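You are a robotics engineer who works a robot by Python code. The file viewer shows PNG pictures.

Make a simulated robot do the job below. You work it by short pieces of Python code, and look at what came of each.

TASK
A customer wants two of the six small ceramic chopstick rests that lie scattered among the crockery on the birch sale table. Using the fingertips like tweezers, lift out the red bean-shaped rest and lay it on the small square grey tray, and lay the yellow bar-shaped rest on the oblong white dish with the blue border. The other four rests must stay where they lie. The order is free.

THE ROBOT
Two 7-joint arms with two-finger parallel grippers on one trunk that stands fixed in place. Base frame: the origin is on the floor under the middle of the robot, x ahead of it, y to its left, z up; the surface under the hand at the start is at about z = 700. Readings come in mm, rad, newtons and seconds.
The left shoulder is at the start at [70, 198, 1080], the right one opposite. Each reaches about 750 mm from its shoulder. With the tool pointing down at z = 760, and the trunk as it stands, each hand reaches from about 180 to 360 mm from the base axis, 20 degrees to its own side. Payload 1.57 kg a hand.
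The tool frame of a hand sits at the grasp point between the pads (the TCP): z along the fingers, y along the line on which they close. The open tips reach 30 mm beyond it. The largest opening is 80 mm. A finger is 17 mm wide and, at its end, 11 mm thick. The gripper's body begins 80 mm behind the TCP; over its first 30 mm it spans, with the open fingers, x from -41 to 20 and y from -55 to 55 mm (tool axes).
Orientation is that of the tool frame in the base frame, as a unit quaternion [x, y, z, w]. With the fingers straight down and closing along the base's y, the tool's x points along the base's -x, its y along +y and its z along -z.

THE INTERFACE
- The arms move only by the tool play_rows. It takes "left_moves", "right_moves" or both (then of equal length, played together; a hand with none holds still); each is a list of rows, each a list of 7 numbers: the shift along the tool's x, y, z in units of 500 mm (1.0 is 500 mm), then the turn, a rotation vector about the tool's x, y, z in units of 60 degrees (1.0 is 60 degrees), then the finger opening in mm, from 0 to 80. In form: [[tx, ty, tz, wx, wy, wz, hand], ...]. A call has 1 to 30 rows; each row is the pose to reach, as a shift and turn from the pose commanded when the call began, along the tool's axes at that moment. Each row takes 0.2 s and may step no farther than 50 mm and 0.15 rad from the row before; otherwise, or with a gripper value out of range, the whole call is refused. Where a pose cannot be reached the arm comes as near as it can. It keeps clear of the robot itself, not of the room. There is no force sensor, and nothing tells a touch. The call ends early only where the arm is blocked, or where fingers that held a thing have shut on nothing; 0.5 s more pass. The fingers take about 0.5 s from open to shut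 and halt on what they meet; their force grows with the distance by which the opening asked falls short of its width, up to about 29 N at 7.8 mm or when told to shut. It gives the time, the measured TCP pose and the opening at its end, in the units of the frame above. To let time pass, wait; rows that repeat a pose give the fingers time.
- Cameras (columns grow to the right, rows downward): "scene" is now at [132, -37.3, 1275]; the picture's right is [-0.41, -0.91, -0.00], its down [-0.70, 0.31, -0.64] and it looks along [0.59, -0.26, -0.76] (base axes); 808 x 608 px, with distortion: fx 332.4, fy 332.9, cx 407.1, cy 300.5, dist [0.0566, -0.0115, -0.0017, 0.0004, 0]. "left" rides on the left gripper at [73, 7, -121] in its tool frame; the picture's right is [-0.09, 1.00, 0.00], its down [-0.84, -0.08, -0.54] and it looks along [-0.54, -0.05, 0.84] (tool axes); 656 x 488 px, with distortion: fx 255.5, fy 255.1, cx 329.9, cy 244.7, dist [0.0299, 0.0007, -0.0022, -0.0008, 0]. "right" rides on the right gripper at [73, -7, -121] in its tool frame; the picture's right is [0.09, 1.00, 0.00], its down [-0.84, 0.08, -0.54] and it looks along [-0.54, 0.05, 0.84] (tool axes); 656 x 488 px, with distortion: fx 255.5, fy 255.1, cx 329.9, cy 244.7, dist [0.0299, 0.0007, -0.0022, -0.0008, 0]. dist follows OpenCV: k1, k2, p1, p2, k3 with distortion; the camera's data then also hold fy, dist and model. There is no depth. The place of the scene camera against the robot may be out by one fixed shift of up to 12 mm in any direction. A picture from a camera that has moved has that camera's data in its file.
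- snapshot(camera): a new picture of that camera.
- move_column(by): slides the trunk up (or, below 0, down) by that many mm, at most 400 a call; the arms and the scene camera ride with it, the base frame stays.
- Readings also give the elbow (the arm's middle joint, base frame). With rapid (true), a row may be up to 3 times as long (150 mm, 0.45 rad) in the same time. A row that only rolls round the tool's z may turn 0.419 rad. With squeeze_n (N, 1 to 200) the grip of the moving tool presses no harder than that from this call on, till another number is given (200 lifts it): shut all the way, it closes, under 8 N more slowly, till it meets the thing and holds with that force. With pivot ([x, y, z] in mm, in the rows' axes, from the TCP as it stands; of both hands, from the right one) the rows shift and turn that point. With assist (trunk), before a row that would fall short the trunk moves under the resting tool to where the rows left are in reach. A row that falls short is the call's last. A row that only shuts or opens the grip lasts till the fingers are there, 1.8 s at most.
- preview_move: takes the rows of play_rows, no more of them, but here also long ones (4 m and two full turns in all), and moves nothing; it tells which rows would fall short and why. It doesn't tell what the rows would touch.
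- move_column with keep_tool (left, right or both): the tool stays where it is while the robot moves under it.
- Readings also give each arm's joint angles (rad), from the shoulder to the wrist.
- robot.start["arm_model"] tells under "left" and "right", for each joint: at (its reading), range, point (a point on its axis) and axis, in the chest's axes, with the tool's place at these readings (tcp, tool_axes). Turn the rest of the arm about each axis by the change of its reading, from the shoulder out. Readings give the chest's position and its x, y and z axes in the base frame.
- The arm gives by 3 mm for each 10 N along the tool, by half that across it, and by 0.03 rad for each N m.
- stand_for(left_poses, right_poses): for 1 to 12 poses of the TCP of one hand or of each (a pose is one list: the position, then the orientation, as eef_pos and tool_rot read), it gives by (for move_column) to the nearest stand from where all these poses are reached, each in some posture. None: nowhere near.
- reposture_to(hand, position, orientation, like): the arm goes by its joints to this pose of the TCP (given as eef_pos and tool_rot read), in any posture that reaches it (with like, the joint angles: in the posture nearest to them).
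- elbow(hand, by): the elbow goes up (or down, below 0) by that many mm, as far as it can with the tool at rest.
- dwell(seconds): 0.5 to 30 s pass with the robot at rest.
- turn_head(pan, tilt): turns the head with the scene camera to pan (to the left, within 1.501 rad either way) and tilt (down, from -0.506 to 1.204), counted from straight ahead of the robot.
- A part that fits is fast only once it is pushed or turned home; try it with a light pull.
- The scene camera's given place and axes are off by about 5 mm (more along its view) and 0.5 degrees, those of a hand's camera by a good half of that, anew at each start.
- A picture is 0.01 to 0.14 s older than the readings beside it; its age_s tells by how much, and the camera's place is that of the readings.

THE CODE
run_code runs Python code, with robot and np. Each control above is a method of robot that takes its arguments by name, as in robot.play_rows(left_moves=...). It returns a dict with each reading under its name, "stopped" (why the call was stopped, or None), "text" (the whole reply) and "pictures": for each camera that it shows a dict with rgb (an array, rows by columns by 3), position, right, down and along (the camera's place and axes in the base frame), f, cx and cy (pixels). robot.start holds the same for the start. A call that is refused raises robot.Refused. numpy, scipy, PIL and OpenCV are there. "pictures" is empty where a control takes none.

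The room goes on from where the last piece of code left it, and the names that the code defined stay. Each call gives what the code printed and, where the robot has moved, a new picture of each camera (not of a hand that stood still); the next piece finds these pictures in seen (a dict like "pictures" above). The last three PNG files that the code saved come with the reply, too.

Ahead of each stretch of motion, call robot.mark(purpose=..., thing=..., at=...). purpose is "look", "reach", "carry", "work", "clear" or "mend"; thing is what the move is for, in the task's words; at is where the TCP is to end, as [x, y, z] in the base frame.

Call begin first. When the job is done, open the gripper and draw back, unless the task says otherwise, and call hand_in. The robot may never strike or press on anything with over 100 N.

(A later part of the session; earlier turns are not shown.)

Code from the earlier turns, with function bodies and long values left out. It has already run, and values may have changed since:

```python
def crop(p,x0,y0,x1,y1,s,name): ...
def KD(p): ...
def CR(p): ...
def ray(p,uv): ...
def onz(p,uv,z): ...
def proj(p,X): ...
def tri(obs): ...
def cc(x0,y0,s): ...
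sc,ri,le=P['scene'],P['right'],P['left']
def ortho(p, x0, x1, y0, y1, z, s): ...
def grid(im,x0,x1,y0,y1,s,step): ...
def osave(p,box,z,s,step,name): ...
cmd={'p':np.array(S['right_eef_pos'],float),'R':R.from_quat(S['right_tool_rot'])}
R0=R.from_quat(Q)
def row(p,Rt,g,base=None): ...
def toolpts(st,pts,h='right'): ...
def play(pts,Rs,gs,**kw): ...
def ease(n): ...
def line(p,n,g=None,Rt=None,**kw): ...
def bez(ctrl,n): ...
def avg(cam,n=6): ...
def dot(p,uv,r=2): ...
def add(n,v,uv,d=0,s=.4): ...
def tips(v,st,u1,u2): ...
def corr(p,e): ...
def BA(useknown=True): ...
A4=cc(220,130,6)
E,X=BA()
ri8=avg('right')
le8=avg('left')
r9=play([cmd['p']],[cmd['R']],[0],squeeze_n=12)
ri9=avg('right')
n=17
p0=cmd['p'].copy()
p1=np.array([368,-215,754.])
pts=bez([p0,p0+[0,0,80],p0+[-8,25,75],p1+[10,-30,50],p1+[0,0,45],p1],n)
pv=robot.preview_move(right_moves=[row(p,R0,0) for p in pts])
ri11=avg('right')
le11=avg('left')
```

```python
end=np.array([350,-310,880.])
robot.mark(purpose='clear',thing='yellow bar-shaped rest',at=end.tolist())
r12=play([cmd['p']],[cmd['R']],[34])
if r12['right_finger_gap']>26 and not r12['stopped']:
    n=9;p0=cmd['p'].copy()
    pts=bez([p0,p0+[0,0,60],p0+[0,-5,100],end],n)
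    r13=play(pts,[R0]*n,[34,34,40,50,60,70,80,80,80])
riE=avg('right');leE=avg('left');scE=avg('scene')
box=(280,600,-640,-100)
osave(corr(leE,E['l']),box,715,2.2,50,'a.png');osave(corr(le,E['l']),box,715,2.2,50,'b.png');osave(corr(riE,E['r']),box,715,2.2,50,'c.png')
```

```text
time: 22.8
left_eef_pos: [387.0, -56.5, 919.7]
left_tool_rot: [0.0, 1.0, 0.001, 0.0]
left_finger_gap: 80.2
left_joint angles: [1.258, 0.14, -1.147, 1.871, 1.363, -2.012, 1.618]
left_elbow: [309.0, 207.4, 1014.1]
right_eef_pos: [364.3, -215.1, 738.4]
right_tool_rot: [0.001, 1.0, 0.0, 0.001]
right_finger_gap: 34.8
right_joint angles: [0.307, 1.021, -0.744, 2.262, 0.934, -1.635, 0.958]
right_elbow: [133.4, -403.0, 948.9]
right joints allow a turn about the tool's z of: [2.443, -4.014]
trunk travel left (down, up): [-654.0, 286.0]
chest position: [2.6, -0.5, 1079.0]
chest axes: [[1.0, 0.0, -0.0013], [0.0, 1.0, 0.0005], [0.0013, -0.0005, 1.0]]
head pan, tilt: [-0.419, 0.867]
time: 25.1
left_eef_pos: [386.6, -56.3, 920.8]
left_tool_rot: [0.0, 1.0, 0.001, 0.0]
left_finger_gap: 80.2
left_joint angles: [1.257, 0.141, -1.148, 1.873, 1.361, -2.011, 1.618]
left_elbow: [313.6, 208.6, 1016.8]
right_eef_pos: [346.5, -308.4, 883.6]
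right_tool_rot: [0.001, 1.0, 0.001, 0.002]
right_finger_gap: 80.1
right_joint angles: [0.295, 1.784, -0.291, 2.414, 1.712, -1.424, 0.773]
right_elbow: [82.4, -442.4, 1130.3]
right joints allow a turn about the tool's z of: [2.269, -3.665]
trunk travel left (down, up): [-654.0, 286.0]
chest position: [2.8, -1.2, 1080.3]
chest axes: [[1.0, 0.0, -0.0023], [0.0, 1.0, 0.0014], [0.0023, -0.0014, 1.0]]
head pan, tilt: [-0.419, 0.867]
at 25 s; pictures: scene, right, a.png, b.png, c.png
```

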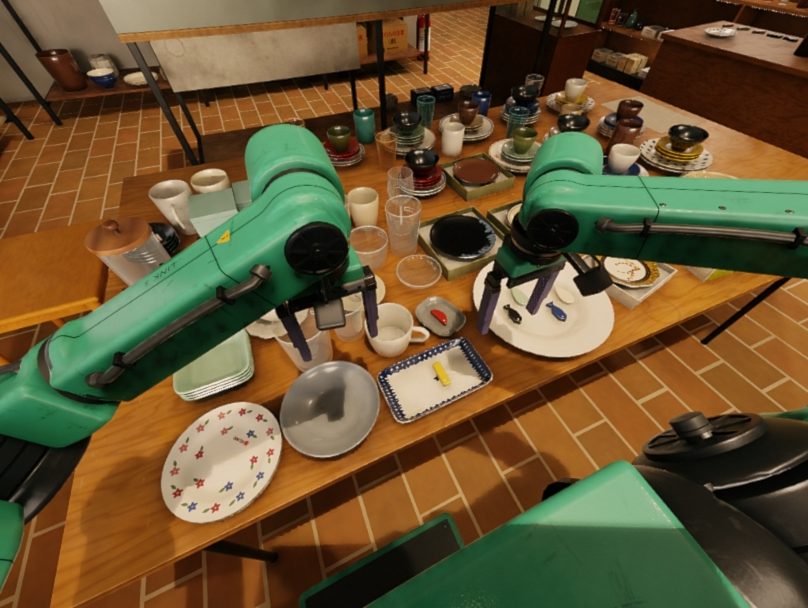

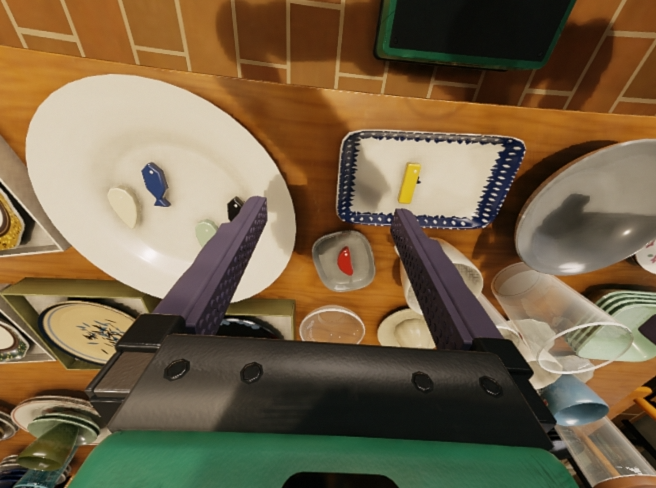

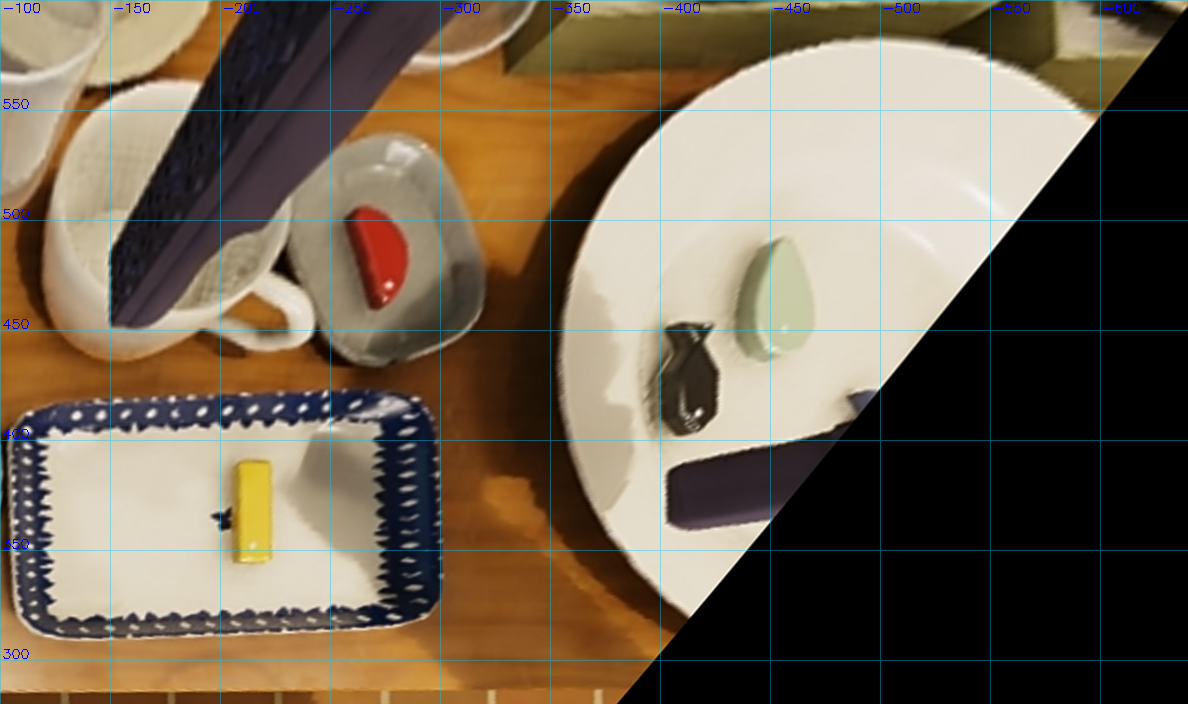

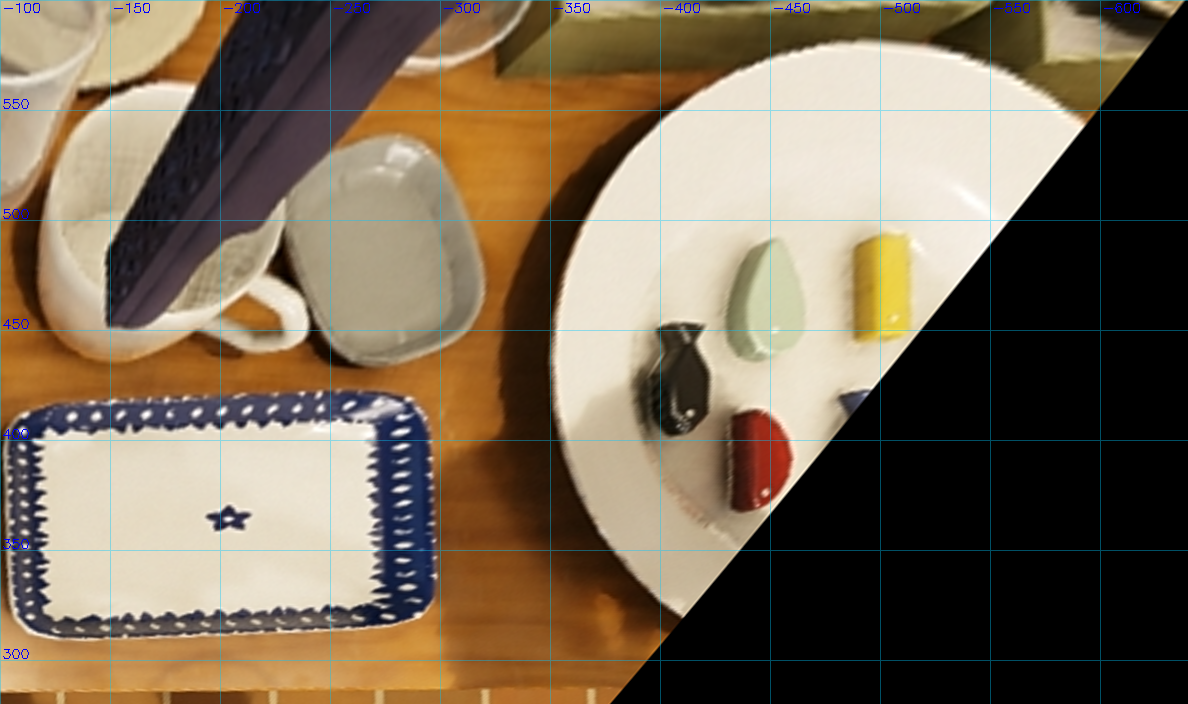

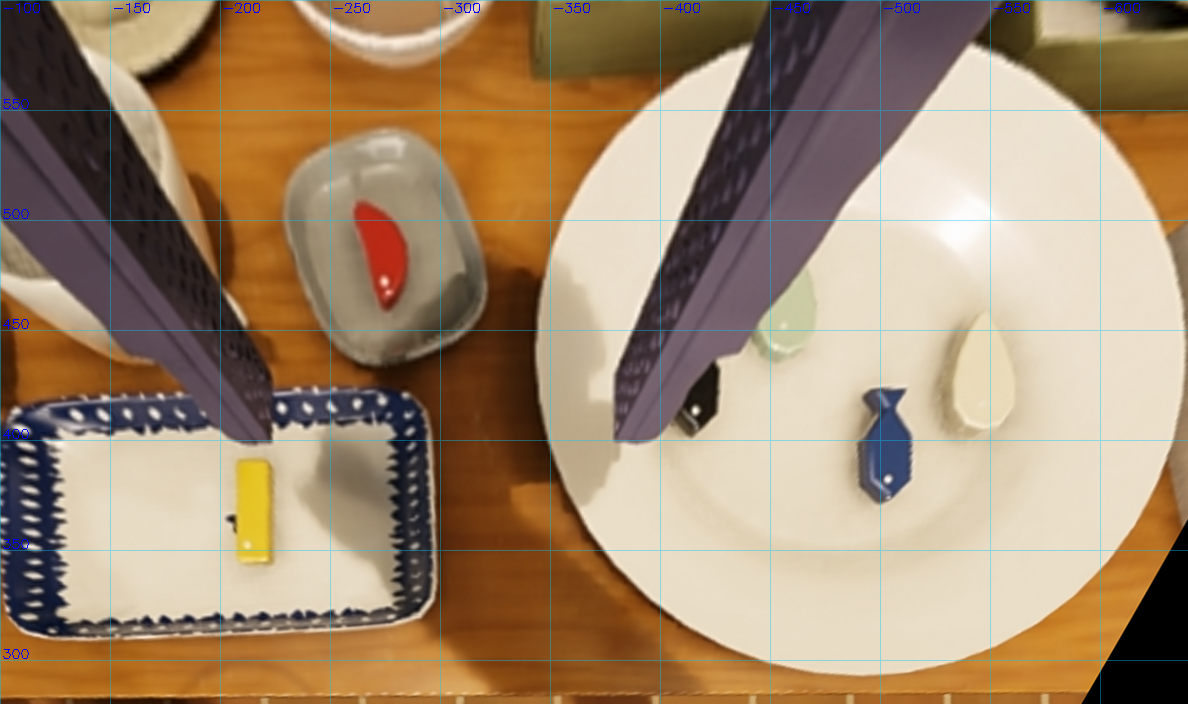

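Request:
hand_in()

```text
Handed in.
```

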